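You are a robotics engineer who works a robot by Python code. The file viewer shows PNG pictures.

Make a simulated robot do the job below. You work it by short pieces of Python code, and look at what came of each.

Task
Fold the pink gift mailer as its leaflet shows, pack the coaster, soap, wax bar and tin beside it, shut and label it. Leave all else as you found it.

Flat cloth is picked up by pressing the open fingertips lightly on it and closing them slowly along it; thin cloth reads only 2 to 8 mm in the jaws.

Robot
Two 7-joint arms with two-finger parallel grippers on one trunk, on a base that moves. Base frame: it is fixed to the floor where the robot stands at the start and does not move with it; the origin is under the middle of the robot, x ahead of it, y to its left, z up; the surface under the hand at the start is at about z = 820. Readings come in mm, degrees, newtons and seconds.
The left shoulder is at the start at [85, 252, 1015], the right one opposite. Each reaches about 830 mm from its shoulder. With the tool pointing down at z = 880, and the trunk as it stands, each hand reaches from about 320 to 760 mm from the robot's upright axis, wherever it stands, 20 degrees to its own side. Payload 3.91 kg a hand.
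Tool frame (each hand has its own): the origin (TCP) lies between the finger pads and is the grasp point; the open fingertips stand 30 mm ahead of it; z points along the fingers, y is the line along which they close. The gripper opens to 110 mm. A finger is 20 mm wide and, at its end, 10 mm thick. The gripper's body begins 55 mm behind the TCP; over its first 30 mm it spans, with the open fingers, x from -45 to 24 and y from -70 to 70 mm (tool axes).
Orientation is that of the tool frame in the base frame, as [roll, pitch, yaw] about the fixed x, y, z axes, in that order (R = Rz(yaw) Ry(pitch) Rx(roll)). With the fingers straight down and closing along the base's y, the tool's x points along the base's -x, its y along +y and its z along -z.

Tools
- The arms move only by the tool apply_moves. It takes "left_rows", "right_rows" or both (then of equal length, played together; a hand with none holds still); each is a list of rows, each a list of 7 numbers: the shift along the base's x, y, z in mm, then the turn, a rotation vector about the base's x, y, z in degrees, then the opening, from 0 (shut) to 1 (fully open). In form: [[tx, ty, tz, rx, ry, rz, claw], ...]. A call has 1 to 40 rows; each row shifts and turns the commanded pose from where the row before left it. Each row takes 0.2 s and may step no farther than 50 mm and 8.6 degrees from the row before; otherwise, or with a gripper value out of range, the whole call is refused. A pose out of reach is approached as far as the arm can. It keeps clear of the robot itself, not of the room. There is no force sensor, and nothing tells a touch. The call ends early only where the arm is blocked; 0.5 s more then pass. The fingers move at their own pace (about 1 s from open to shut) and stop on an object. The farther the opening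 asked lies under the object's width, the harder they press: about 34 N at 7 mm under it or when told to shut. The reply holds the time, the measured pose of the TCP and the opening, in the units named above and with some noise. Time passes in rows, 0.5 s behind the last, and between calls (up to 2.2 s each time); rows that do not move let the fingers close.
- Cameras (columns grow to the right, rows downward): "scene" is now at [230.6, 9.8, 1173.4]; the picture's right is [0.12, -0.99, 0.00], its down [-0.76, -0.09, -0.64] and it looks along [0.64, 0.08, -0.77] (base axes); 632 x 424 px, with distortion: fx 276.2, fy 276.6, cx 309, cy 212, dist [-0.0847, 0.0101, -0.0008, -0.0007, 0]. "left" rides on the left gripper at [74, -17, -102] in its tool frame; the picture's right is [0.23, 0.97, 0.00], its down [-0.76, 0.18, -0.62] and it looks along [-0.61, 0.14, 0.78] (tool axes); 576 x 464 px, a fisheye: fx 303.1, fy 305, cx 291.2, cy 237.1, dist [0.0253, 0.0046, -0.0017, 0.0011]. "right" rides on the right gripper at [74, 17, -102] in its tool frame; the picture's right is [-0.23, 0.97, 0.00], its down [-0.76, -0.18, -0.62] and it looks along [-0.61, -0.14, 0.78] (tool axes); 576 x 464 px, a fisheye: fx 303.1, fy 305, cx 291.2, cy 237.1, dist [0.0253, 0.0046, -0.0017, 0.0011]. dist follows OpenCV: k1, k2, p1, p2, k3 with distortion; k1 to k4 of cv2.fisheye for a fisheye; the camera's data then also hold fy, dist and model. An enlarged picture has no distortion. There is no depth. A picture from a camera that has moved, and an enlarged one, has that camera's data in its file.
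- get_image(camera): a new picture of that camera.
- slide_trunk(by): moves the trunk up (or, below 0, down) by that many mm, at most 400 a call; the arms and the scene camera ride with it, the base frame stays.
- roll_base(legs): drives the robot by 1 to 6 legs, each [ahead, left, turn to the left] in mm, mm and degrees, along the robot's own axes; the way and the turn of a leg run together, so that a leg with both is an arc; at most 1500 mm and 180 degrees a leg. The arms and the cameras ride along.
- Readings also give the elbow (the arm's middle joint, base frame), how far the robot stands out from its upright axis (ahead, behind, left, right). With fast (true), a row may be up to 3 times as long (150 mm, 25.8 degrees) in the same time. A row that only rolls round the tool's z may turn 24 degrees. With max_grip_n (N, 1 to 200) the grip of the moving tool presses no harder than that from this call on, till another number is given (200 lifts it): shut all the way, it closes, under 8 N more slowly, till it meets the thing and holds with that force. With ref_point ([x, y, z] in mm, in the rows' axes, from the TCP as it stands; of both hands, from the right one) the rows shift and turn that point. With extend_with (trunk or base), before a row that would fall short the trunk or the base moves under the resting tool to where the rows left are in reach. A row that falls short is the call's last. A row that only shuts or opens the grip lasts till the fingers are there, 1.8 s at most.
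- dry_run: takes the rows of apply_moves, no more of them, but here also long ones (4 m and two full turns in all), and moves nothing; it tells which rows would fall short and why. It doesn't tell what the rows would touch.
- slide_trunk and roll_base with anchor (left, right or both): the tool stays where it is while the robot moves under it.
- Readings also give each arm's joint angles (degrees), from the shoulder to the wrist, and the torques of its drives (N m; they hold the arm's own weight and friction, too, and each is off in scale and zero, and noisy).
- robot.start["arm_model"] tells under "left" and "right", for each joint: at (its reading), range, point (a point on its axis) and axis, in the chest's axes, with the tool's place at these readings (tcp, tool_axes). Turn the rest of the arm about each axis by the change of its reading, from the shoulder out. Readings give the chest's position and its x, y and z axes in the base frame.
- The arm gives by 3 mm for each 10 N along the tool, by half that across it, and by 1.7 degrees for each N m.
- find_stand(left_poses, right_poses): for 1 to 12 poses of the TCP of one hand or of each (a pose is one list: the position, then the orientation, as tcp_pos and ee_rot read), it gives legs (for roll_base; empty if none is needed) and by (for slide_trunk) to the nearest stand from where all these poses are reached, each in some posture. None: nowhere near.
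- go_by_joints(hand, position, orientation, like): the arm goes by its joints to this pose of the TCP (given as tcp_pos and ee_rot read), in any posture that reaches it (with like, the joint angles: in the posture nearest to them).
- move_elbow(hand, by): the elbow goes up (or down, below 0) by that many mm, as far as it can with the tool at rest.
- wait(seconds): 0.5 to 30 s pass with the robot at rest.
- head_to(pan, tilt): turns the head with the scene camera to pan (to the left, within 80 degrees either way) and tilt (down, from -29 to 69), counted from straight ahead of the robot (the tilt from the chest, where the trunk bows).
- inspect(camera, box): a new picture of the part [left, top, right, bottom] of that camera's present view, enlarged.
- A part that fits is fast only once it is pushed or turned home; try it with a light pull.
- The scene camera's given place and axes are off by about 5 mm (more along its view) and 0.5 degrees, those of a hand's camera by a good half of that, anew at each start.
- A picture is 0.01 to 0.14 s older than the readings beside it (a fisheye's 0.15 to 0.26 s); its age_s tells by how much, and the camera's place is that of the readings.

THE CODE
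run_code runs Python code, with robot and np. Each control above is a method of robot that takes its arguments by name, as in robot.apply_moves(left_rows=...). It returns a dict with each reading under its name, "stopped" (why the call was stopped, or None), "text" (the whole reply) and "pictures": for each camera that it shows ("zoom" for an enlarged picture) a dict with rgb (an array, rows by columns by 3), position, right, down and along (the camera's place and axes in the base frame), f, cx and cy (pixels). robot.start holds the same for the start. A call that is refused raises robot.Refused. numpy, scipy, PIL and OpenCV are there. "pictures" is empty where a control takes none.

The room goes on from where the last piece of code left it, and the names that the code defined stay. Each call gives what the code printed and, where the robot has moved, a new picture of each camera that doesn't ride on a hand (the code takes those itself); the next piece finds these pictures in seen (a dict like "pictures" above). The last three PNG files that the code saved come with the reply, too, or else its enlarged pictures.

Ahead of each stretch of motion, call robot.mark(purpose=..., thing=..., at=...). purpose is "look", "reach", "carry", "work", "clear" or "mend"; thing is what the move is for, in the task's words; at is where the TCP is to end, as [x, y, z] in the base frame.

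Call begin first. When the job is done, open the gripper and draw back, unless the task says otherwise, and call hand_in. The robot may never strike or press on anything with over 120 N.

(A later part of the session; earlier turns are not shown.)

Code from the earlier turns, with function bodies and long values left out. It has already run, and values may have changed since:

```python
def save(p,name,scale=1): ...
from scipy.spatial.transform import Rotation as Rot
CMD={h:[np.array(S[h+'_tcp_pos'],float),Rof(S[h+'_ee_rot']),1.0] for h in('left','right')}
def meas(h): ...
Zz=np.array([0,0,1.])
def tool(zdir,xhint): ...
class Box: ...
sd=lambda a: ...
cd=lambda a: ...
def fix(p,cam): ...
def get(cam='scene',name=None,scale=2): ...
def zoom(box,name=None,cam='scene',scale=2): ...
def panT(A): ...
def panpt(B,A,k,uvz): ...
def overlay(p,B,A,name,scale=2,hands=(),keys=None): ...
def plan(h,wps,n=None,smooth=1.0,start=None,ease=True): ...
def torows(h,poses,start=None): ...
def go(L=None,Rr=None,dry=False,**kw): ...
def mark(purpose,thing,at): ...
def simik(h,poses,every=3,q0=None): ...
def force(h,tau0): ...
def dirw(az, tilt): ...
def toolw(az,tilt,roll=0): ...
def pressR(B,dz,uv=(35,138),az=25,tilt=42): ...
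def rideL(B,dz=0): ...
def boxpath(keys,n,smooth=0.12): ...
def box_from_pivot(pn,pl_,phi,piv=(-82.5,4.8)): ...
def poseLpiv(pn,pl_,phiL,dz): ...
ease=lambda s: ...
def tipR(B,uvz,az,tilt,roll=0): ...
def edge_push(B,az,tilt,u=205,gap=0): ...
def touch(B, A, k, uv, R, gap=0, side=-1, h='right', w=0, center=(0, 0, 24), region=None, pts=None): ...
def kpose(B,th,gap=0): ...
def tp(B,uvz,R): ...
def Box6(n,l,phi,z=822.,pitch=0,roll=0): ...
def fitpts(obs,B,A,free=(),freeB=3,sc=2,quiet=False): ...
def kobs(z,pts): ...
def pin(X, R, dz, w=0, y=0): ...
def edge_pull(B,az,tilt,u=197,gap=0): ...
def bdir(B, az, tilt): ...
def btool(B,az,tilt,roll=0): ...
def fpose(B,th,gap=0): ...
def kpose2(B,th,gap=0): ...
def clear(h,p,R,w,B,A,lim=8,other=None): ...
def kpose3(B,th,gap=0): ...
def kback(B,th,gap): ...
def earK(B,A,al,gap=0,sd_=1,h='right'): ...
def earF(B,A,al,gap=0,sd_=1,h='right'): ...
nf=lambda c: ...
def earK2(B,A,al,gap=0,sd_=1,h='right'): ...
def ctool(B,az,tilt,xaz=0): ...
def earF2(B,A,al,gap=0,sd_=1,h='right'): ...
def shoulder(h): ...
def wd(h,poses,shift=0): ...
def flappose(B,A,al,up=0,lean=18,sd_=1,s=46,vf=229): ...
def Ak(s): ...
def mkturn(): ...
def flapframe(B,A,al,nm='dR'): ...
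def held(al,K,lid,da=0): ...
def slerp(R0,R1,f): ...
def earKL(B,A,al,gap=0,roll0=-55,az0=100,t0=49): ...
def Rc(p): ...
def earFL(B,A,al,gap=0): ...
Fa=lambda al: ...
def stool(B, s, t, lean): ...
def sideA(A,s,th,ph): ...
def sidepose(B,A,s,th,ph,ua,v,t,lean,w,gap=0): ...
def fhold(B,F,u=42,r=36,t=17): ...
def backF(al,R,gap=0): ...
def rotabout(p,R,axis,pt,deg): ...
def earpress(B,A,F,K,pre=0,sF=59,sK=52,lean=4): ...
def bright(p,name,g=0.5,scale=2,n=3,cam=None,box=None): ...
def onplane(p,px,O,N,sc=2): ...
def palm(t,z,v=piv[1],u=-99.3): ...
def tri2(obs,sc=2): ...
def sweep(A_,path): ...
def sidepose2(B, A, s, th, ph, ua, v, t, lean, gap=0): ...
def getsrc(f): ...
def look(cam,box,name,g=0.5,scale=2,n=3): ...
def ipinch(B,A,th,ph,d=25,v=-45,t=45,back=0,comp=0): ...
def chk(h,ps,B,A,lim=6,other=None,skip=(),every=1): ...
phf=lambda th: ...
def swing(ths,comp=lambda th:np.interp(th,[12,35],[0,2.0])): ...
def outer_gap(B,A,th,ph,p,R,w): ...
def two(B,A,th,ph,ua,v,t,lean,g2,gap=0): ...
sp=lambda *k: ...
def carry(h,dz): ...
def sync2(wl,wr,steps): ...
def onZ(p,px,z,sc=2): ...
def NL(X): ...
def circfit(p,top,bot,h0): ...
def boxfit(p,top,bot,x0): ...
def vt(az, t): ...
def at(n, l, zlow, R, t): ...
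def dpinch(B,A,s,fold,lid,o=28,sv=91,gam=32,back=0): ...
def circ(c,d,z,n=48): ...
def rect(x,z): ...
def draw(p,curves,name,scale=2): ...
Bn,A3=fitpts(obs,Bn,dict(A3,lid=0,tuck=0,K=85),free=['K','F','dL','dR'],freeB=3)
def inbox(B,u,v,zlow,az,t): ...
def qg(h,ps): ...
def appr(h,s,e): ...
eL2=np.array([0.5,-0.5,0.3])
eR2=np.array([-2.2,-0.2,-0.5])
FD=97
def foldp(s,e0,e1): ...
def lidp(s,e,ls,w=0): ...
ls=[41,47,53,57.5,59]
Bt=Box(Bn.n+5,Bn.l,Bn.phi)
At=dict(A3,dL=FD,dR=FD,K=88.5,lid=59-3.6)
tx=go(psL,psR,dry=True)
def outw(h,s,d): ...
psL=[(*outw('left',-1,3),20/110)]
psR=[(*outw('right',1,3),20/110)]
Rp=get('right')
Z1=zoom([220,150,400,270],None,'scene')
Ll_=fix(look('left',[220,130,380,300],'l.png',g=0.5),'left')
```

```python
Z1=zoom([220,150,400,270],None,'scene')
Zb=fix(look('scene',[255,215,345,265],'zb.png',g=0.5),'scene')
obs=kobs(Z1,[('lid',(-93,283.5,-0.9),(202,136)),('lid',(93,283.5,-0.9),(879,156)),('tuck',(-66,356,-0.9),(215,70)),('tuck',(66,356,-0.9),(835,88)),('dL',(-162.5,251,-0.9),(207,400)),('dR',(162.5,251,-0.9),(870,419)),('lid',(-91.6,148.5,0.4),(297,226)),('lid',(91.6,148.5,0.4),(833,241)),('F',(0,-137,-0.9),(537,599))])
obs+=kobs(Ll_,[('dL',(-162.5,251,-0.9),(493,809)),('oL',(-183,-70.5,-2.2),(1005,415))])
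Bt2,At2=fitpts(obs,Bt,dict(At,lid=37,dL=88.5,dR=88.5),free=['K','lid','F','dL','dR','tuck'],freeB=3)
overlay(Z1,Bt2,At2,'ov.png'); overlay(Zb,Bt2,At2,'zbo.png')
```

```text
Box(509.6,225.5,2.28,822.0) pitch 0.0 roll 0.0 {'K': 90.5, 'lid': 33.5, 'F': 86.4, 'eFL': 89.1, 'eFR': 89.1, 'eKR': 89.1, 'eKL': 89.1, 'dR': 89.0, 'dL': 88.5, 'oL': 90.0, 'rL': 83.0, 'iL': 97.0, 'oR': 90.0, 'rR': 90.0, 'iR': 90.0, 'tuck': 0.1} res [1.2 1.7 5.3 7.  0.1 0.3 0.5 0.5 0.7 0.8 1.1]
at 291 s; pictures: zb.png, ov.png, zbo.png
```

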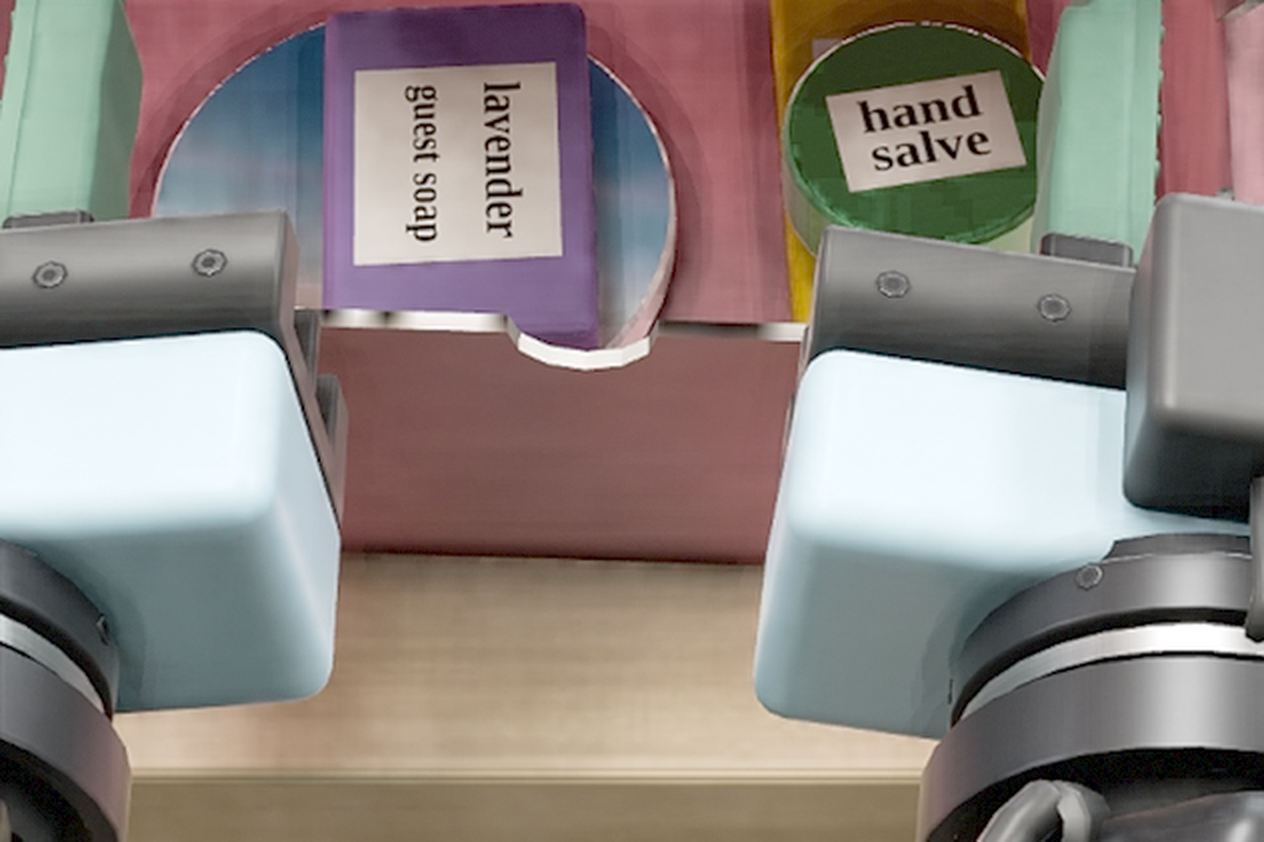

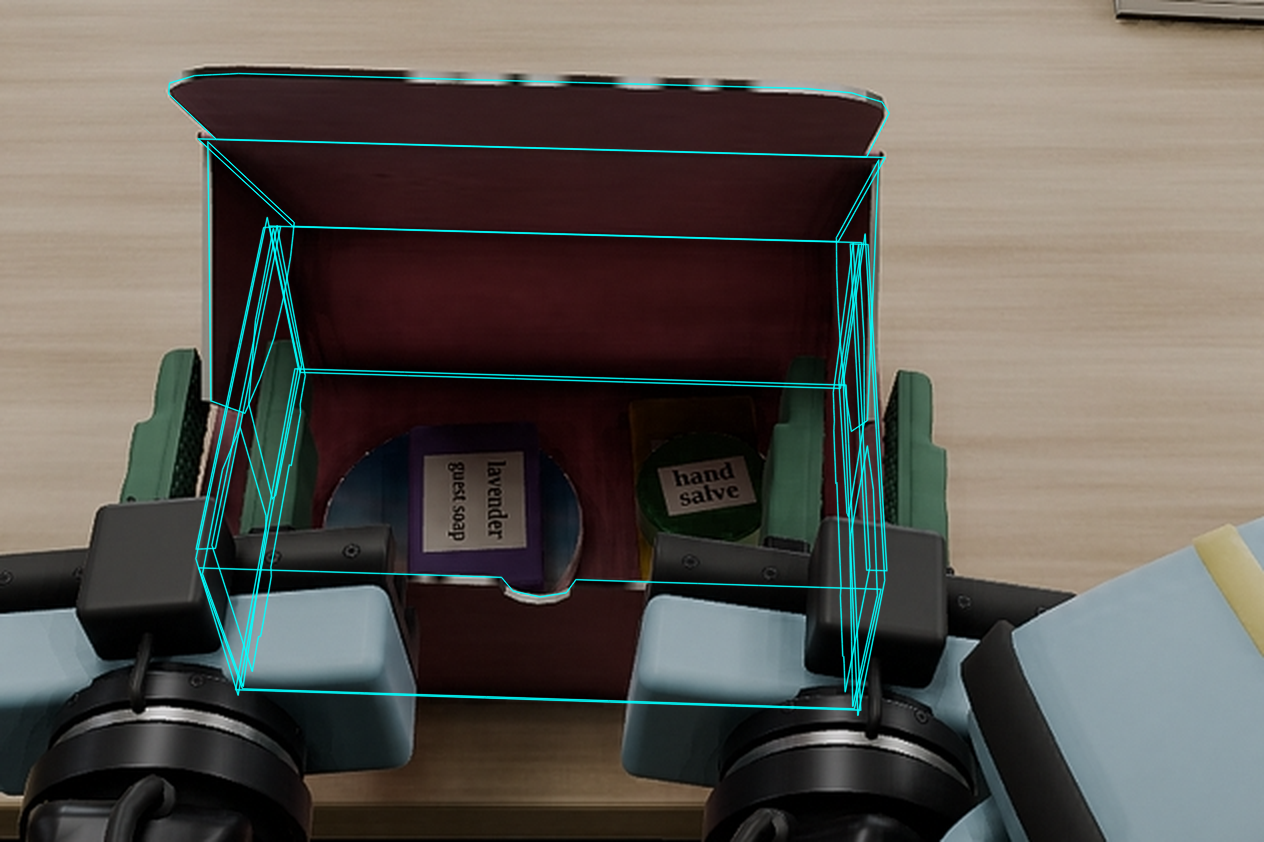

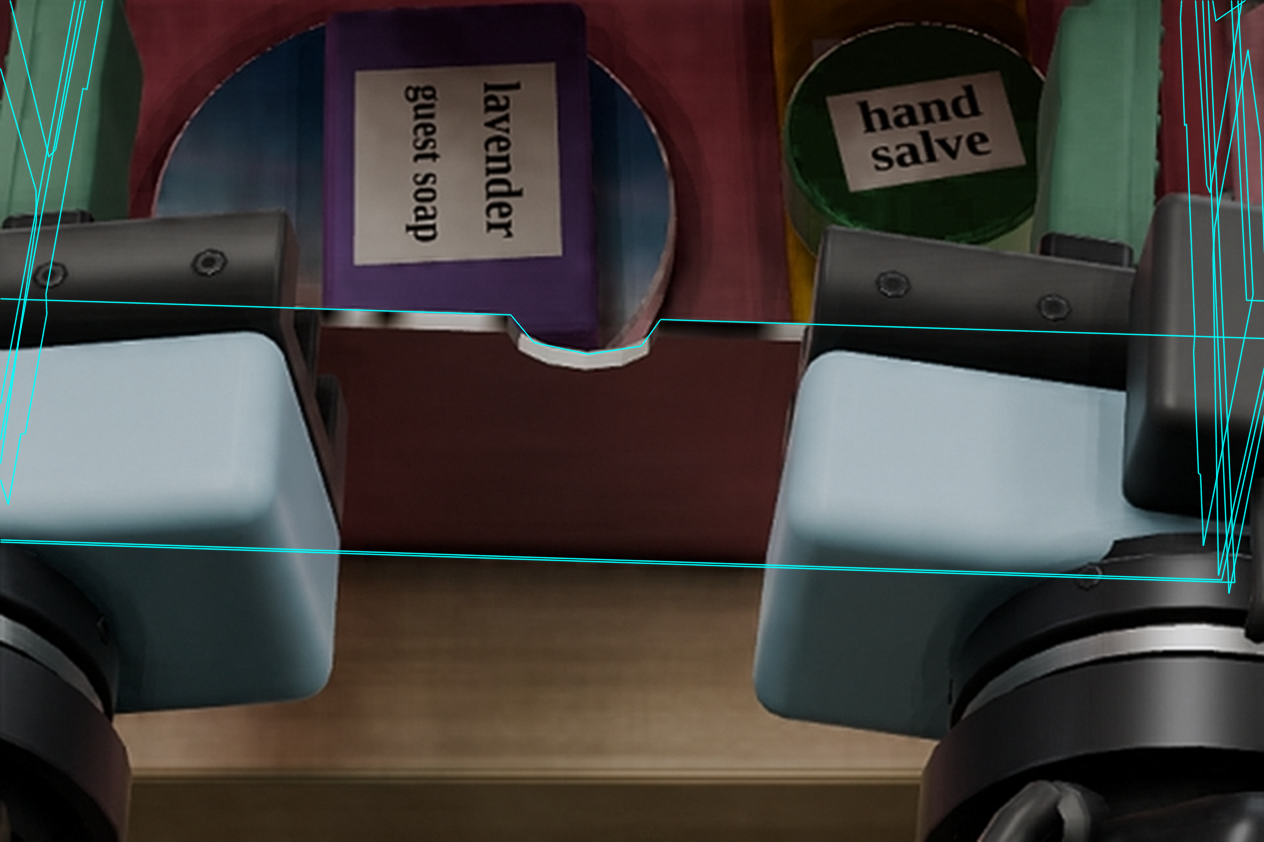

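```python
Bn=Box(510.8,225.5,2.28); A3=dict(At2,K=91.0,lid=33.0,F=85.0,tuck=0)
def tpinch(B,A,K,psi,ph,d=42,u=75,back=0,off=0):
    Ax=dict(A,K=K,lid=psi+90-K,tuck=ph); Rk,tk=panT(Ax)['tuck']; Rw=B.R@Rk
    R=tool(Rw@np.array([-1.,0,0]),Rw@np.array([0,-1.,0]))
    tip=panpt(B,Ax,'tuck',(u+back,283.5+d,-0.9-off))
    return tip-30*R[:,2],R
def tuckA(A,K,psi,ph): return dict(A,K=K,lid=psi+90-K,tuck=ph)
def ridgepose(B,v,dz,lean=30,xo=-4):
    R=tool(B.d(sd(lean),0,-cd(lean)),B.d(-1,0,0))
    return B.p(-104.2,v,78.8+dz)-R@np.array([xo,0,30.]),R
pL,RL,gL=CMD['left']; pR,RR,gR=CMD['right']
pr,Rr_=tpinch(Bn,A3,91,34,0,back=34)
mR=tp(Bn,(135,-62,150),slerp(RR,Rr_,0.42))
psR=qg('right',plan('right',[(pR+Bn.d(2,-31,0),RR,gR,16),(mR[0],mR[1],24/110,30,8.4),(pr+Bn.d(10,-4,-6),Rr_,28/110,30,8.4),(pr,Rr_,28/110,16)],smooth=0.7))
pl,Rl_=ridgepose(Bn,22,9)
mL=tp(Bn,(-135,-52,118),slerp(RL,Rl_,0.42))
psL=qg('left',plan('left',[(pL+Bn.d(-2,-31,0),RL,gL,16),(mL[0],mL[1],10/110,30,8.4),(pl+Bn.d(-12,-4,14),Rl_,0,30,8.4),(pl,Rl_,0,16)],smooth=0.7))
chk('right',psR,Bn,A3,14); chk('left',psL,Bn,A3,14)
path=[(91,34,0),(90,37,15),(89,40,30),(88,43,45),(87,45,60),(86.5,47,75),(86.5,49,88),(86.5,52,98),(86.5,58,98),(86.5,64,98)]
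tk_=[(*tpinch(Bn,A3,*k),0) for k in path]
simik('right',psR+tk_,3); simik('left',psL,4)
print(robot.dry_run(right_rows=torows('right',psR+tk_))['text']); print(robot.dry_run(left_rows=torows('left',psL))['text'])
pq,Rq=ridgepose(Bn,22,0)
for k,(p,R,g) in zip(path,tk_):
    Ax=tuckA(A3,*k); tipm=Bn.inv(panpt(Bn,Ax,'tuck',(0,356,-2.2)))
    print(k,tipm.round(1),{a:b for a,b in clear('right',p,R,2.7,Bn,Ax,12).items() if 'tuck' not in a},clear('left',pq,Rq,0,Bn,Ax,10))
print(Bn.inv(panpt(Bn,A3,'F',(30,-148,0.4))))
```

```text
0 tip [ 92. -25. 110.] w 20 {'f+:dR': 10.1, 'f-:dR': 5.4}
1 tip [ 93. -39. 110.] w 20 {'f+:dR': 9.4, 'f-:dR': 7.9}
2 tip [ 96. -49. 113.] w 20 {'f+:dR': 6.5, 'f-:dR': 12.1}
3 tip [103. -52. 120.] w 20 {'f+:dR': 5.1}
4 tip [111. -53. 128.] w 20 {'f+:dR': 9.3}
5 tip [118. -56. 135.] w 20 {}
6 tip [126. -58. 142.] w 20 {}
7 tip [133. -61. 150.] w 24 {}
8 tip [132. -58. 159.] w 24 {}
9 tip [129. -54. 169.] w 28 {}
10 tip [126. -50. 179.] w 28 {}
11 tip [124. -47. 188.] w 28 {}
12 tip [122. -43. 197.] w 28 {}
13 tip [120. -40. 206.] w 28 {}
14 tip [119. -37. 215.] w 28 {}
15 tip [113. -33. 222.] w 28 {}
16 tip [109. -31. 225.] w 28 {}
0 tip [-93. -27. 109.] w 20 {'f+:dL': 6.4, 'f-:dL': 9.1}
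1 tip [-94. -42. 109.] w 20 {'f+:dL': 9.2, 'f-:dL': 8.5}
2 tip [-97. -51. 110.] w 20 {'f+:dL': 13.5, 'f-:dL': 7.2}
3 tip [-104.  -51.  112.] w 20 {'f-:dL': 4.1}
4 tip [-110.  -50.  113.] w 16 {'f-:dL': 4.5}
5 tip [-118.  -50.  115.] w 16 {'f-:dL': 7.3}
6 tip [-125.  -51.  116.] w 12 {}
7 tip [-132.  -51.  117.] w 12 {}
8 tip [-133.  -45.  116.] w 12 {}
9 tip [-129.  -36.  113.] w 8 {}
10 tip [-127.  -27.  111.] w 8 {}
11 tip [-124.  -18.  108.] w 8 {}
12 tip [-122.   -9.  106.] w 4 {}
13 tip [-121.   -1.  104.] w 0 {}
14 tip [-120.    8.  102.] w 0 {}
15 tip [-118.   16.   99.] w 0 {}
16 tip [-112.   21.   90.] w 0 {'f+:dL': 8.2, 'f+:oL': 13.5, 'f+:rL': 13.2, 'f-:dL': 7.9, 'f-:oL': 13.5, 'f-:rL': 13.2}
17 tip [-108.   22.   86.] w 0 {'f+:eKL': 13.9, 'f+:dL': 4.3, 'f+:oL': 7.8, 'f+:rL': 7.3, 'f+:iL': 10.1, 'f-:dL': 4.1, 'f-:oL': 7.8, 'f-:rL': 7.3, 'f-:iL': 10.1}
0 [  91.   17. -121.  112.  -18. -108.  123.] err 0.0 0.0 elbow [ 316. -111. 1091.] wrist [264. 158. 948.]
3 [  72.   31. -104.  120.  -43.  -93.  103.] err 0.0 0.0 elbow [ 246. -186. 1020.] wrist [235. 114. 946.]
6 [ 69.  50. -98. 124. -60. -60. 105.] err 0.0 0.0 elbow [ 187. -274. 1049.] wrist [248.  11. 946.]
9 [ 72.  59. -93. 119. -88. -33. 129.] err 0.0 0.0 elbow [ 165. -309. 1087.] wrist [303. -61. 965.]
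12 [ 103.   55. -120.  107. -126.  -39.  172.] err 0.0 0.0 elbow [ 218. -297. 1169.] wrist [ 386. -100. 1002.]
14 [ 124.   41. -147.   98. -123.  -58.  172.] err 5.0 3.3 elbow [ 271. -242. 1250.] wrist [ 435. -106. 1026.]
15 [ 125.   39. -147.   96. -124.  -60.  172.] err 8.1 5.4 elbow [ 277. -233. 1255.] wrist [ 447. -101. 1034.]
16 [ 125.   38. -147.   96. -124.  -59.  172.] err 8.2 5.4 elbow [ 279. -230. 1257.] wrist [ 449.  -96. 1037.]
17 [ 125.   33. -147.   96. -120.  -58.  172.] err 5.3 3.5 elbow [ 293. -205. 1263.] wrist [ 456.  -65. 1041.]
18 [ 122.   36. -142.   95. -129.  -55.  160.] err 0.0 0.0 elbow [ 287. -220. 1244.] wrist [ 454.  -68. 1034.]
21 [ 106.   42. -127.   94. -143.  -49.  110.] err 0.0 0.0 elbow [ 271. -244. 1176.] wrist [436. -67. 985.]
24 [  98.   41. -121.   87. -148.  -51.   67.] err 0.0 0.0 elbow [ 272. -235. 1140.] wrist [446. -67. 947.]
26 [  95.   39. -122.   84. -147.  -52.   52.] err 0.0 0.0 elbow [ 273. -228. 1124.] wrist [439. -67. 920.]
0 [ 64.  32. -90. 116. -41. -87. 100.] err 0.0 0.0 elbow [225. 617. 994.] wrist [268. 315. 948.]
4 [ 59.  46. -82. 127. -32. -67.  85.] err 0.0 0.0 elbow [ 180.  684. 1012.] wrist [255. 386. 981.]
8 [ 79.  61. -88. 126.  10. -35.  54.] err 0.0 0.0 elbow [ 178.  742. 1113.] wrist [ 315.  475. 1044.]
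12 [ 98.  51. -96. 104.  90. -35. -25.] err 0.0 0.0 elbow [ 240.  708. 1160.] wrist [ 438.  481. 1089.]
16 [ 95.  35. -85.  77. 104. -66. -56.] err 0.0 0.0 elbow [ 296.  631. 1137.] wrist [ 540.  446. 1103.]
17 [ 94.  34. -84.  77. 103. -67. -56.] err 0.0 0.0 elbow [ 297.  627. 1131.] wrist [ 542.  442. 1098.]
every row is in reach
every row is in reach
(91, 34, 0) [  0.  -47.3 251.3] {} {'f+:eKL': 6.2, 'f+:dL': 4.1, 'f+:oL': 0.1, 'f+:rL': 0.2, 'f+:iL': 2.2, 'f-:eKL': 8.6, 'f-:dL': 3.9, 'f-:oL': 0.1, 'f-:rL': 0.2, 'f-:iL': 2.2}
(90, 37, 15) [  0.  -68.6 232.1] {} {'f+:eKL': 5.8, 'f+:dL': 4.2, 'f+:oL': 0.1, 'f+:rL': 0.2, 'f+:iL': 2.2, 'f-:eKL': 8.5, 'f-:dL': 3.9, 'f-:oL': 0.1, 'f-:rL': 0.2, 'f-:iL': 2.2}
(89, 40, 30) [ -0.  -84.1 208. ] {} {'f+:eKL': 5.3, 'f+:dL': 4.2, 'f+:oL': 0.1, 'f+:rL': 0.2, 'f+:iL': 2.2, 'f-:eKL': 8.4, 'f-:dL': 4.0, 'f-:oL': 0.1, 'f-:rL': 0.2, 'f-:iL': 2.2}
(88, 43, 45) [ -0.  -92.7 181.1] {} {'f+:eKL': 4.8, 'f+:dL': 4.2, 'f+:oL': 0.1, 'f+:rL': 0.2, 'f+:iL': 2.2, 'f-:eKL': 8.3, 'f-:dL': 4.0, 'f-:oL': 0.1, 'f-:rL': 0.2, 'f-:iL': 2.2}
(87, 45, 60) [ -0.  -92.7 156.4] {} {'f+:eKL': 4.6, 'f+:dL': 4.2, 'f+:oL': 0.1, 'f+:rL': 0.2, 'f+:iL': 2.2, 'f-:eKL': 8.1, 'f-:dL': 4.0, 'f-:oL': 0.1, 'f-:rL': 0.2, 'f-:iL': 2.2}
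(86.5, 47, 75) [ -0.  -87.1 133.2] {} {'f+:eKL': 4.6, 'f+:dL': 4.2, 'f+:oL': 0.1, 'f+:rL': 0.2, 'f+:iL': 2.2, 'f-:eKL': 8.0, 'f-:dL': 4.0, 'f-:oL': 0.1, 'f-:rL': 0.2, 'f-:iL': 2.2}
(86.5, 49, 88) [ -0.  -78.4 114.9] {'f+:dR': 5.3} {'f+:eKL': 4.6, 'f+:dL': 4.3, 'f+:oL': 0.1, 'f+:rL': 0.2, 'f+:iL': 2.2, 'f-:eKL': 8.0, 'f-:dL': 4.1, 'f-:oL': 0.1, 'f-:rL': 0.2, 'f-:iL': 2.2}
(86.5, 52, 98) [ -0.  -69.9  99.4] {'f+:dR': 2.5} {'f+:eKL': 4.6, 'f+:dL': 4.3, 'f+:oL': 0.1, 'f+:rL': 0.2, 'f+:iL': 2.2, 'f-:eKL': 8.0, 'f-:dL': 4.2, 'f-:oL': 0.1, 'f-:rL': 0.2, 'f-:iL': 2.2}
(86.5, 58, 98) [  0.  -71.3  84.3] {'f+:dR': 2.5} {'f+:eKL': 4.6, 'f+:dL': 4.4, 'f+:oL': 0.1, 'f+:rL': 0.2, 'f+:iL': 2.2, 'f-:eKL': 8.0, 'f-:dL': 4.3, 'f-:oL': 0.1, 'f-:rL': 0.2, 'f-:iL': 2.2}
(86.5, 64, 98) [ -0.  -71.1  69.1] {'f+:eFR': 7.3, 'f+:dR': 2.5, 'f+:oR': 4.4, 'f+:rR': 3.4, 'f+:iR': 4.3, 'f-:oR': 9.5, 'f-:rR': 8.6, 'f-:iR': 9.5} {'f+:eKL': 4.6, 'f+:dL': 4.6, 'f+:oL': 0.1, 'f+:rL': 0.2, 'f+:iL': 2.2, 'f-:eKL': 8.0, 'f-:dL': 4.5, 'f-:oL': 0.1, 'f-:rL': 0.2, 'f-:iL': 2.2}
[ 30.         -74.59025057  77.91268361]
at 291 s; pictures: scene
```

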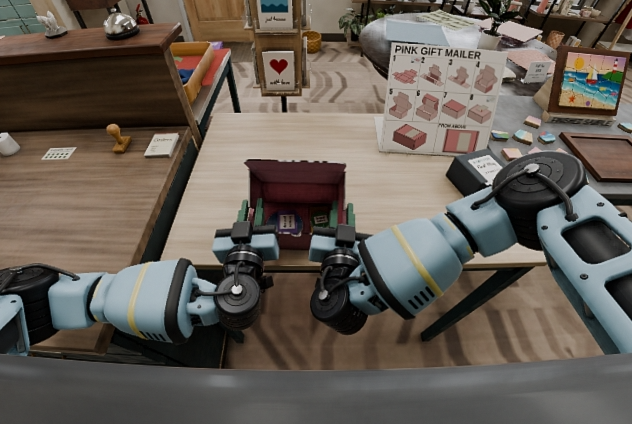

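```python
def dn(R,deg):
    z=R[:,2]; ax=np.cross(Zz,z); ax/=np.linalg.norm(ax); return Rot.from_rotvec(np.radians(deg)*ax).as_matrix()@R
for f,tilt in ((0.55,14),(0.6,20),(0.6,26),(0.68,20)):
    Rm_=dn(slerp(RR,Rr_,f),tilt); mR=tp(Bn,(150,-62,160),Rm_)
    psR=qg('right',plan('right',[(pR+Bn.d(2,-34,0),RR,gR,16),(mR[0],mR[1],24/110,30,8.4),(pr+Bn.d(10,-4,-6),Rr_,28/110,30,8.4),(pr,Rr_,28/110,16)],smooth=0.7))
    print(f,tilt,Rm_[:,2].round(2),len(psR)); simik('right',psR+tk_,5)
    print(robot.dry_run(right_rows=torows('right',psR+tk_))['text'])
```

```text
0.55 14 [ 0.92  0.38 -0.13] 17
0 [  91.   17. -121.  112.  -18. -108.  123.] err 0.0 0.0 elbow [ 316. -111. 1090.] wrist [264. 158. 948.]
5 [ 71.  45. -99. 127. -44. -70.  96.] err 0.0 0.0 elbow [ 210. -254. 1046.] wrist [242.  44. 969.]
10 [ 78.  65. -91. 121. -93. -14. 139.] err 0.0 0.0 elbow [ 152. -327. 1120.] wrist [ 321.  -92. 1013.]
14 [ 125.   41. -147.   99. -123.  -56.  172.] err 5.7 3.8 elbow [ 267. -246. 1251.] wrist [ 431. -108. 1029.]
15 [ 125.   39. -147.   96. -125.  -59.  172.] err 8.1 5.4 elbow [ 276. -233. 1255.] wrist [ 447. -101. 1034.]
16 [ 125.   38. -147.   96. -124.  -59.  172.] err 8.2 5.4 elbow [ 279. -230. 1257.] wrist [ 449.  -96. 1037.]
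17 [ 125.   33. -147.   96. -120.  -58.  172.] err 5.3 3.5 elbow [ 293. -205. 1263.] wrist [ 456.  -65. 1041.]
20 [ 111.   42. -130.   96. -139.  -49.  126.] err 0.0 0.0 elbow [ 274. -243. 1195.] wrist [ 437.  -67. 1001.]
25 [  97.   40. -121.   86. -148.  -51.   60.] err 0.0 0.0 elbow [ 272. -232. 1132.] wrist [441. -67. 934.]
26 [  95.   39. -122.   84. -147.  -52.   52.] err 0.0 0.0 elbow [ 273. -228. 1124.] wrist [439. -67. 920.]
every row is in reach
0.6 20 [ 0.87  0.45 -0.23] 18
0 [  91.   17. -121.  112.  -18. -108.  123.] err 0.0 0.0 elbow [ 316. -111. 1091.] wrist [264. 158. 948.]
5 [ 71.  43. -98. 127. -41. -73.  94.] err 0.0 0.0 elbow [ 214. -245. 1041.] wrist [242.  54. 972.]
10 [ 77.  67. -89. 125. -38. -12.  86.] err 0.0 0.0 elbow [ 146. -331. 1122.] wrist [ 307.  -85. 1030.]
15 [ 63.  50. -54.  97. -30.  47.  60.] err 0.0 0.0 elbow [ 184. -277. 1049.] wrist [ 445. -113. 1039.]
20 [ 57.  42. -49.  96. -40.  49.  26.] err 0.0 0.0 elbow [ 189. -242. 1010.] wrist [ 443.  -67. 1018.]
25 [ 45.  31. -35.  87. -52.  60. -56.] err 0.0 0.0 elbow [ 164. -194.  952.] wrist [446. -67. 947.]
27 [ 43.  29. -35.  84. -53.  62. -72.] err 0.0 0.0 elbow [ 155. -186.  942.] wrist [439. -67. 920.]
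every row is in reach
0.6 26 [ 0.84  0.43 -0.33] 18
0 [  91.   17. -121.  112.  -18. -108.  123.] err 0.0 0.0 elbow [ 316. -111. 1090.] wrist [264. 158. 948.]
5 [ 73.  44. -99. 128. -37. -72.  92.] err 0.0 0.0 elbow [ 217. -249. 1048.] wrist [244.  51. 982.]
10 [  91.   67. -101.  127.  -15.  -12.   69.] err 0.0 0.0 elbow [ 160. -331. 1151.] wrist [ 313.  -82. 1052.]
15 [ 75.  54. -72.  97. -14.  43.  49.] err 0.0 0.0 elbow [ 197. -290. 1091.] wrist [ 444. -113. 1041.]
20 [ 66.  46. -63.  96. -26.  44.  16.] err 0.0 0.0 elbow [ 203. -259. 1046.] wrist [ 443.  -67. 1018.]
25 [ 51.  36. -46.  87. -42.  55. -62.] err 0.0 0.0 elbow [ 176. -216.  976.] wrist [446. -67. 947.]
27 [ 47.  34. -44.  84. -44.  57. -77.] err 0.0 0.0 elbow [ 166. -206.  962.] wrist [439. -67. 920.]
every row is in reach
0.68 20 [ 0.8   0.56 -0.24] 18
0 [  91.   17. -121.  112.  -18. -108.  123.] err 0.0 0.0 elbow [ 316. -111. 1090.] wrist [264. 158. 948.]
5 [ 71.  43. -99. 126. -42. -72.  94.] err 0.0 0.0 elbow [ 215. -242. 1038.] wrist [243.  56. 966.]
10 [ 75.  65. -87. 124. -46. -11.  91.] err 0.0 0.0 elbow [ 148. -328. 1114.] wrist [ 310.  -82. 1021.]
15 [ 62.  50. -54.  97. -30.  47.  60.] err 0.0 0.0 elbow [ 183. -277. 1049.] wrist [ 444. -114. 1039.]
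20 [ 57.  42. -48.  96. -40.  49.  27.] err 0.0 0.0 elbow [ 189. -242. 1009.] wrist [ 443.  -67. 1018.]
25 [ 45.  31. -35.  87. -53.  60. -56.] err 0.0 0.0 elbow [ 164. -193.  952.] wrist [446. -67. 947.]
27 [ 43.  29. -34.  84. -53.  62. -72.] err 0.0 0.0 elbow [ 154. -185.  942.] wrist [439. -67. 920.]
right hand would fall short: row 15, 16, 17, 18, 19 (row 15: joint 3, 7 at its end (1 is at the shoulder); short by 8.0 mm and 4.0 degrees; another posture of the arm reaches the last pose; with extend_with the robot looks for a place from which the rows are in reach)
at 291 s; pictures: scene
```

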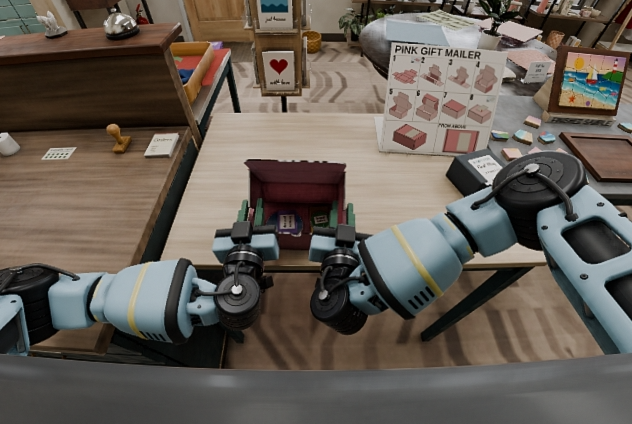

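```python
probe=[(pr,Rot.from_rotvec(np.radians(a)*Bn.U).as_matrix()@Rr_,0.25) for a in (-20,-40)]
for f,tilt in ((0.55,14),(0.6,20),(0.6,26),(0.6,34),(0.66,30),(0.66,38),(0.6,42)):
    Rm_=dn(slerp(RR,Rr_,f),tilt); mR=tp(Bn,(150,-62,160),Rm_)
    psR=qg('right',plan('right',[(pR+Bn.d(2,-34,0),RR,gR,16),(mR[0],mR[1],24/110,30,8.4),(pr+Bn.d(10,-4,-6),Rr_,28/110,30,8.4),(pr,Rr_,28/110,16)],smooth=0.7))
    print(f,tilt,len(psR),robot.dry_run(right_rows=torows('right',psR+probe))['text'][:110])
```

```text
0.55 14 17 every row is in reach
0.6 20 18 every row is in reach
0.6 26 18 every row is in reach
0.6 34 19 every row is in reach
0.66 30 19 every row is in reach
0.66 38 20 every row is in reach
0.6 42 20 every row is in reach
at 291 s; pictures: scene
```

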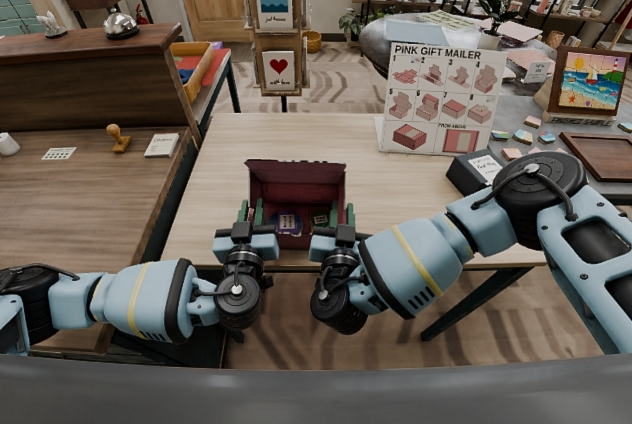

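```python
Rm_=dn(slerp(RR,Rr_,0.6),28); mR=tp(Bn,(150,-62,160),Rm_)
psR=qg('right',plan('right',[(pR+Bn.d(2,-35,0),RR,gR,16),(mR[0],mR[1],24/110,30,8.4),(pr+Bn.d(10,-4,-6),Rr_,28/110,30,8.4),(pr,Rr_,28/110,16)],smooth=0.7))
mL=tp(Bn,(-138,-56,118),slerp(RL,Rl_,0.42))
psL=qg('left',plan('left',[(pL+Bn.d(-2,-35,0),RL,gL,16),(mL[0],mL[1],10/110,30,8.4),(pl+Bn.d(-12,-4,14),Rl_,0,30,8.4),(pl,Rl_,0,16)],smooth=0.7))
print(min(min(clear('right',p,R,g*110,Bn,A3,14).values(),default=14) for p,R,g in psR),min(min(clear('left',p,R,g*110,Bn,A3,14).values(),default=14) for p,R,g in psL))
tx=go(psL,psR+probe,dry=True)
if 'every row' in tx:
    mark('reach','front tuck flap of the lid',tpinch(Bn,A3,91,34,0)[0])
    r=go(psL,psR)
    Z1=zoom([220,130,400,260],None,'scene'); overlay(Z1,Bn,A3,'ov.png',hands=['left','right'])
    Rp=get('right'); overlay(Rp,Bn,A3,'r.png',hands=['right']); Lp=get('left'); overlay(Lp,Bn,A3,'l.png',hands=['left'],keys=['oL','rL','dL'])
```

```text
5.4 4.1
20 rows: every row is in reach
left tcp [629.9 110.2 932.3] rot [-179.9, 29.9, 65.3] w 0.0 err [-0.3 -1.5 -1.5] 0.4 q [93.8, 33.6, -84.3, 75.9, 103.3, -66.3, -56.0]
right tcp [ 468.  -102.4 1045.8] rot [-90.1, 55.8, -25.4] w 28.0 err [-2.9  0.3 -1.5] 0.3 q [62.6, 45.0, -50.3, 92.7, -33.9, 52.5, 61.4]
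at 297 s; pictures: scene, ov.png, r.png, l.png
```

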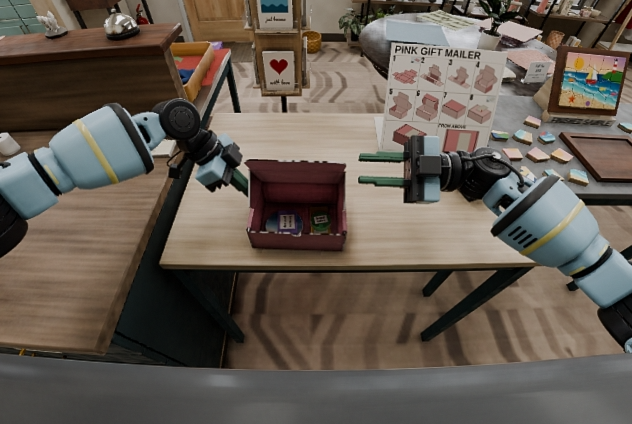

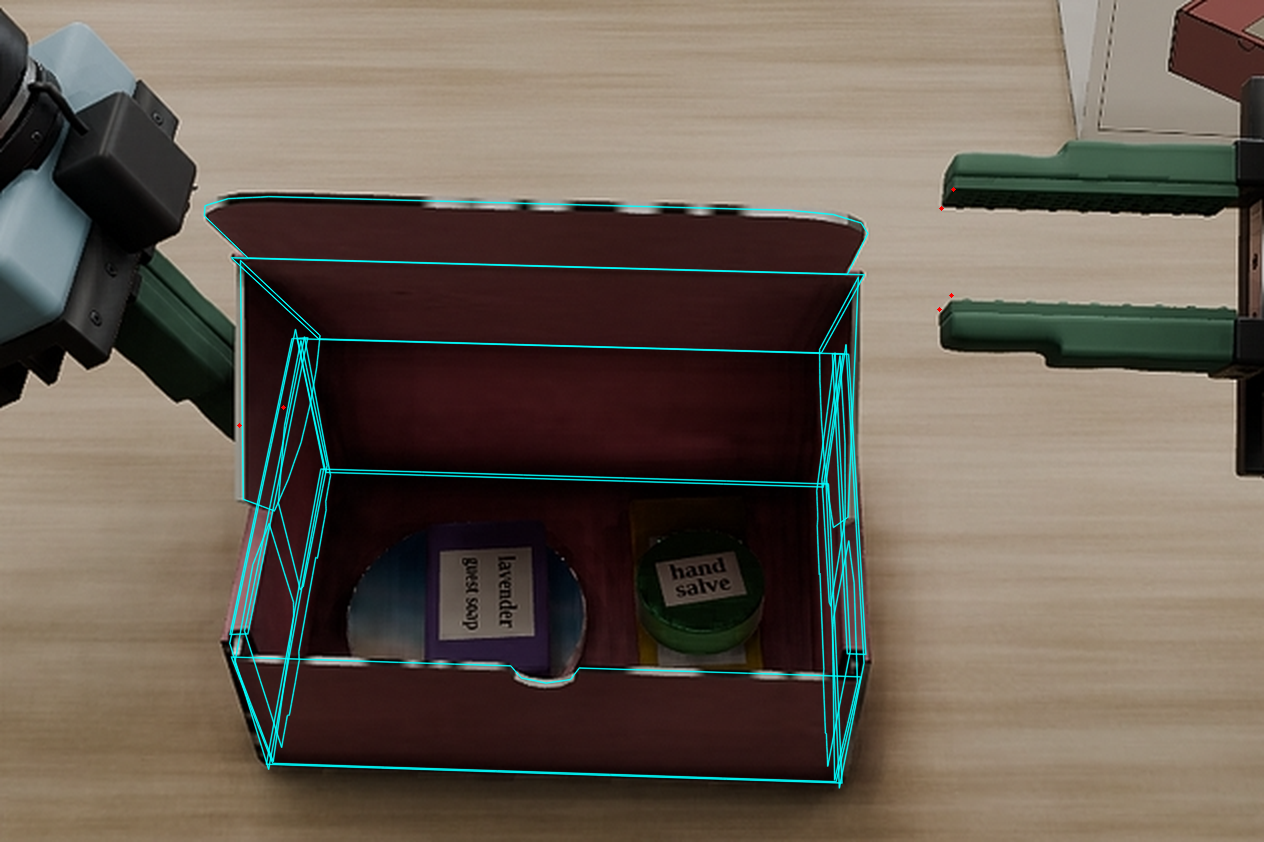

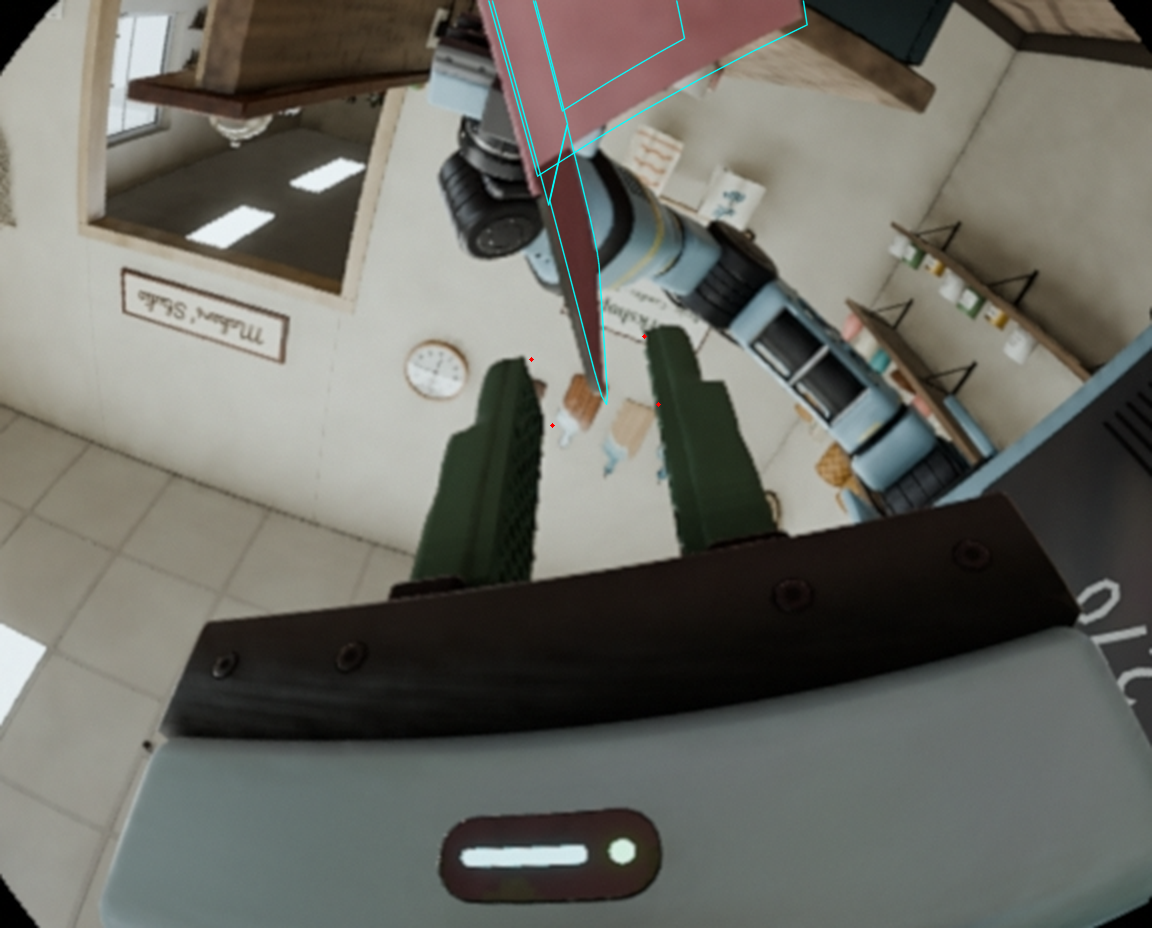

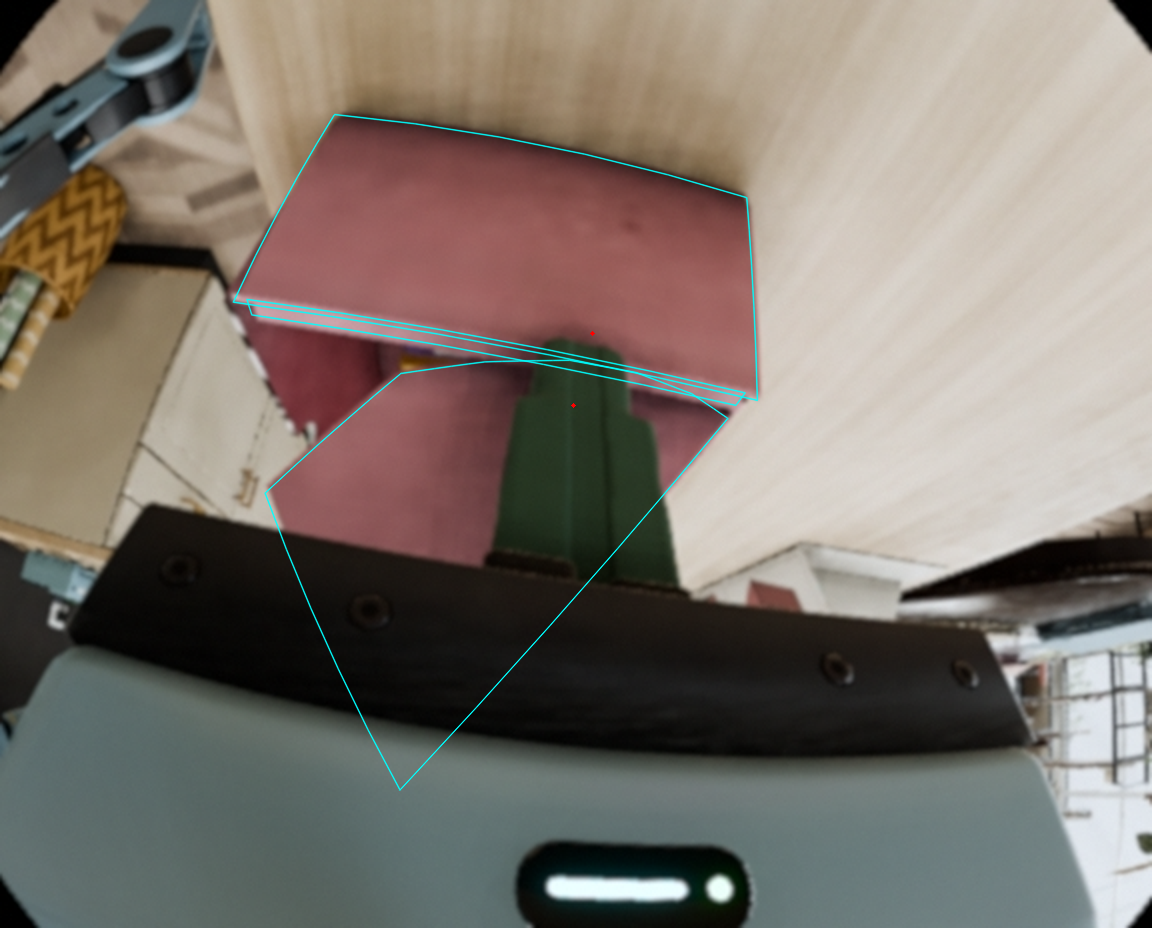

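```python
eR=meas('right')[0]-CMD['right'][0]
pq,Rq=ridgepose(Bn,22,-4.5); pq=pq+Bn.d(-0.8,0,0)
psL=plan('left',[(pq,Rq,0,4)],smooth=0.6)
psR=[]
for b,w in ((28,28),(17,22),(7,16),(1,12),(0,12),(0,0)):
    p,R=tpinch(Bn,A3,91,34,0,back=b); psR.append((p-eR,R,w/110))
mark('reach','front tuck flap of the lid',psR[-1][0])
r=go(psL,psR)
Z1=zoom([220,130,400,260],None,'scene'); overlay(Z1,Bn,A3,'ov.png',hands=['left','right'])
Rp=get('right'); overlay(Rp,Bn,A3,'r.png',hands=['right']); Lp=get('left'); overlay(Lp,Bn,A3,'l.png',hands=['left'],keys=['oL','rL','dL'])
```

```text
left tcp [630.2 112.5 925.6] rot [180.0, 30.3, 65.3] w 0.0 err [-0.3  0.1  5.3] 0.5 q [93.5, 33.6, -85.6, 75.2, 104.4, -64.7, -57.3]
right tcp [ 486.2  -72.5 1046.9] rot [-90.0, 55.7, -25.0] w 1.9 err [-2.1 -0.4 -2. ] 0.3 q [64.6, 41.0, -52.6, 91.9, -36.1, 49.7, 62.8]
at 299 s; pictures: scene, ov.png, r.png, l.png
```

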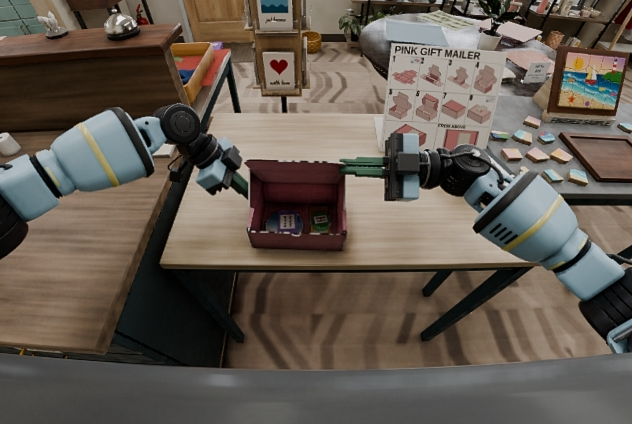

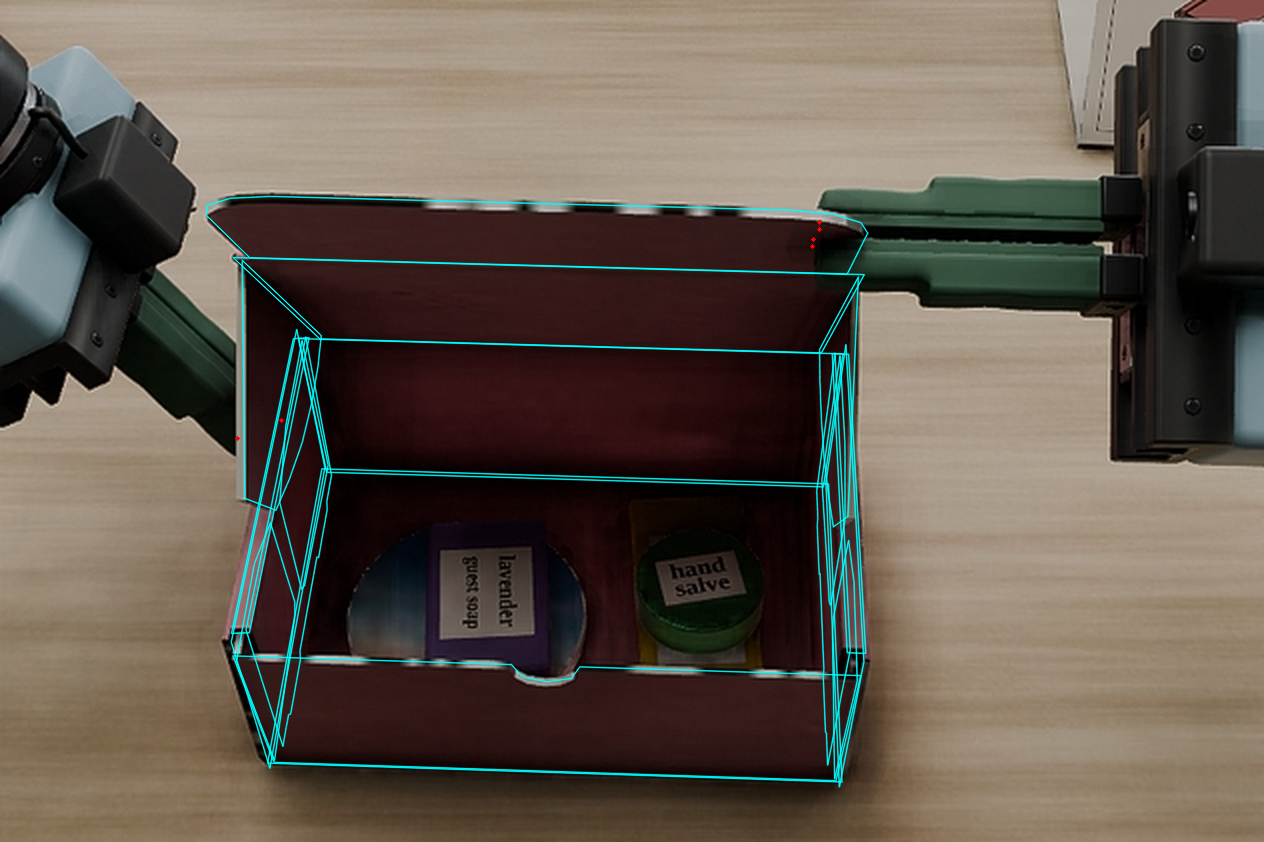

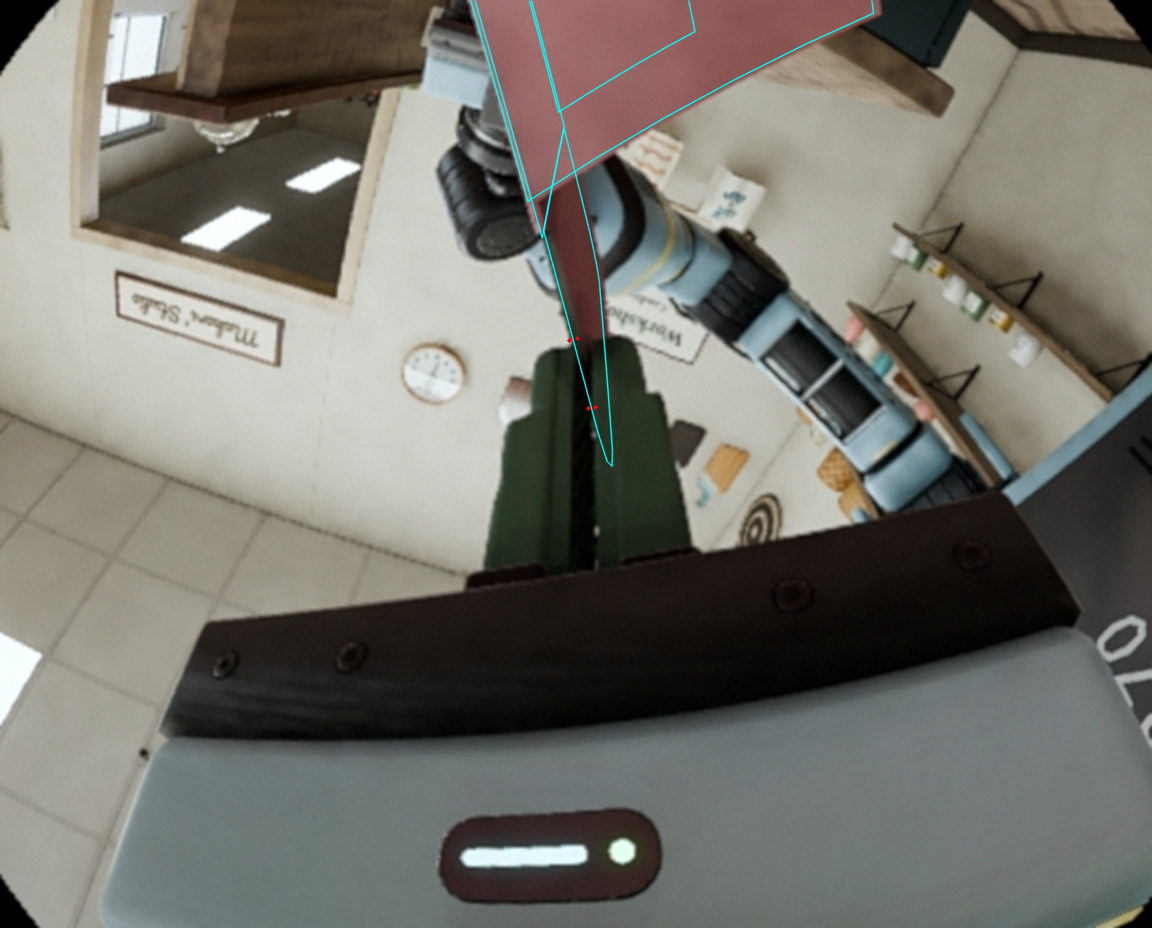

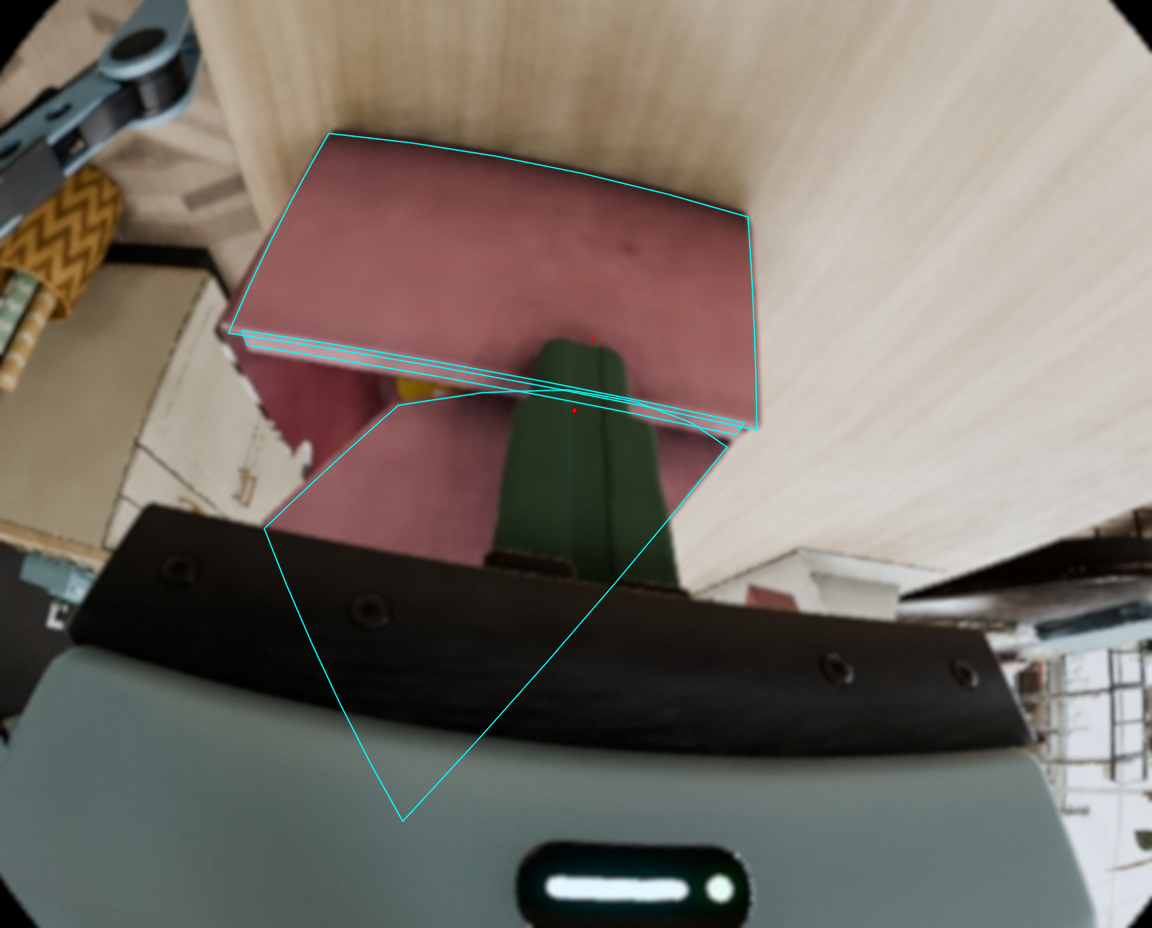

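```python
eR=np.array([-2.2,-0.2,-1.5])
def tk(ks): return [(p-eR,R,0) for p,R in (tpinch(Bn,A3,*k) for k in ks)]
ks=[(91,34.5,4),(90.5,36,13),(90,37.5,24),(89.5,39.5,35),(89,41.5,46),(88.3,43,55),(88,44,60)]
ps=tk(ks)
mark('work','front tuck flap of the lid',ps[-1][0])
try:
    r=go(None,ps)
except robot.Refused as e:
    print('refused',e)
Ax=tuckA(A3,*ks[-1])
Z1=zoom([220,130,400,260],None,'scene'); overlay(Z1,Bn,Ax,'ov.png',hands=['left','right'])
Rp=get('right'); overlay(Rp,Bn,Ax,'r.png',hands=['right']); Lp=get('left'); overlay(Lp,Bn,Ax,'l.png',hands=['left'],keys=['oL','rL','dL','tuck','K','F'])
```

```text
refused row 2 steps farther than a row can; nothing moved
at 299 s; pictures: scene, ov.png, r.png, l.png
```

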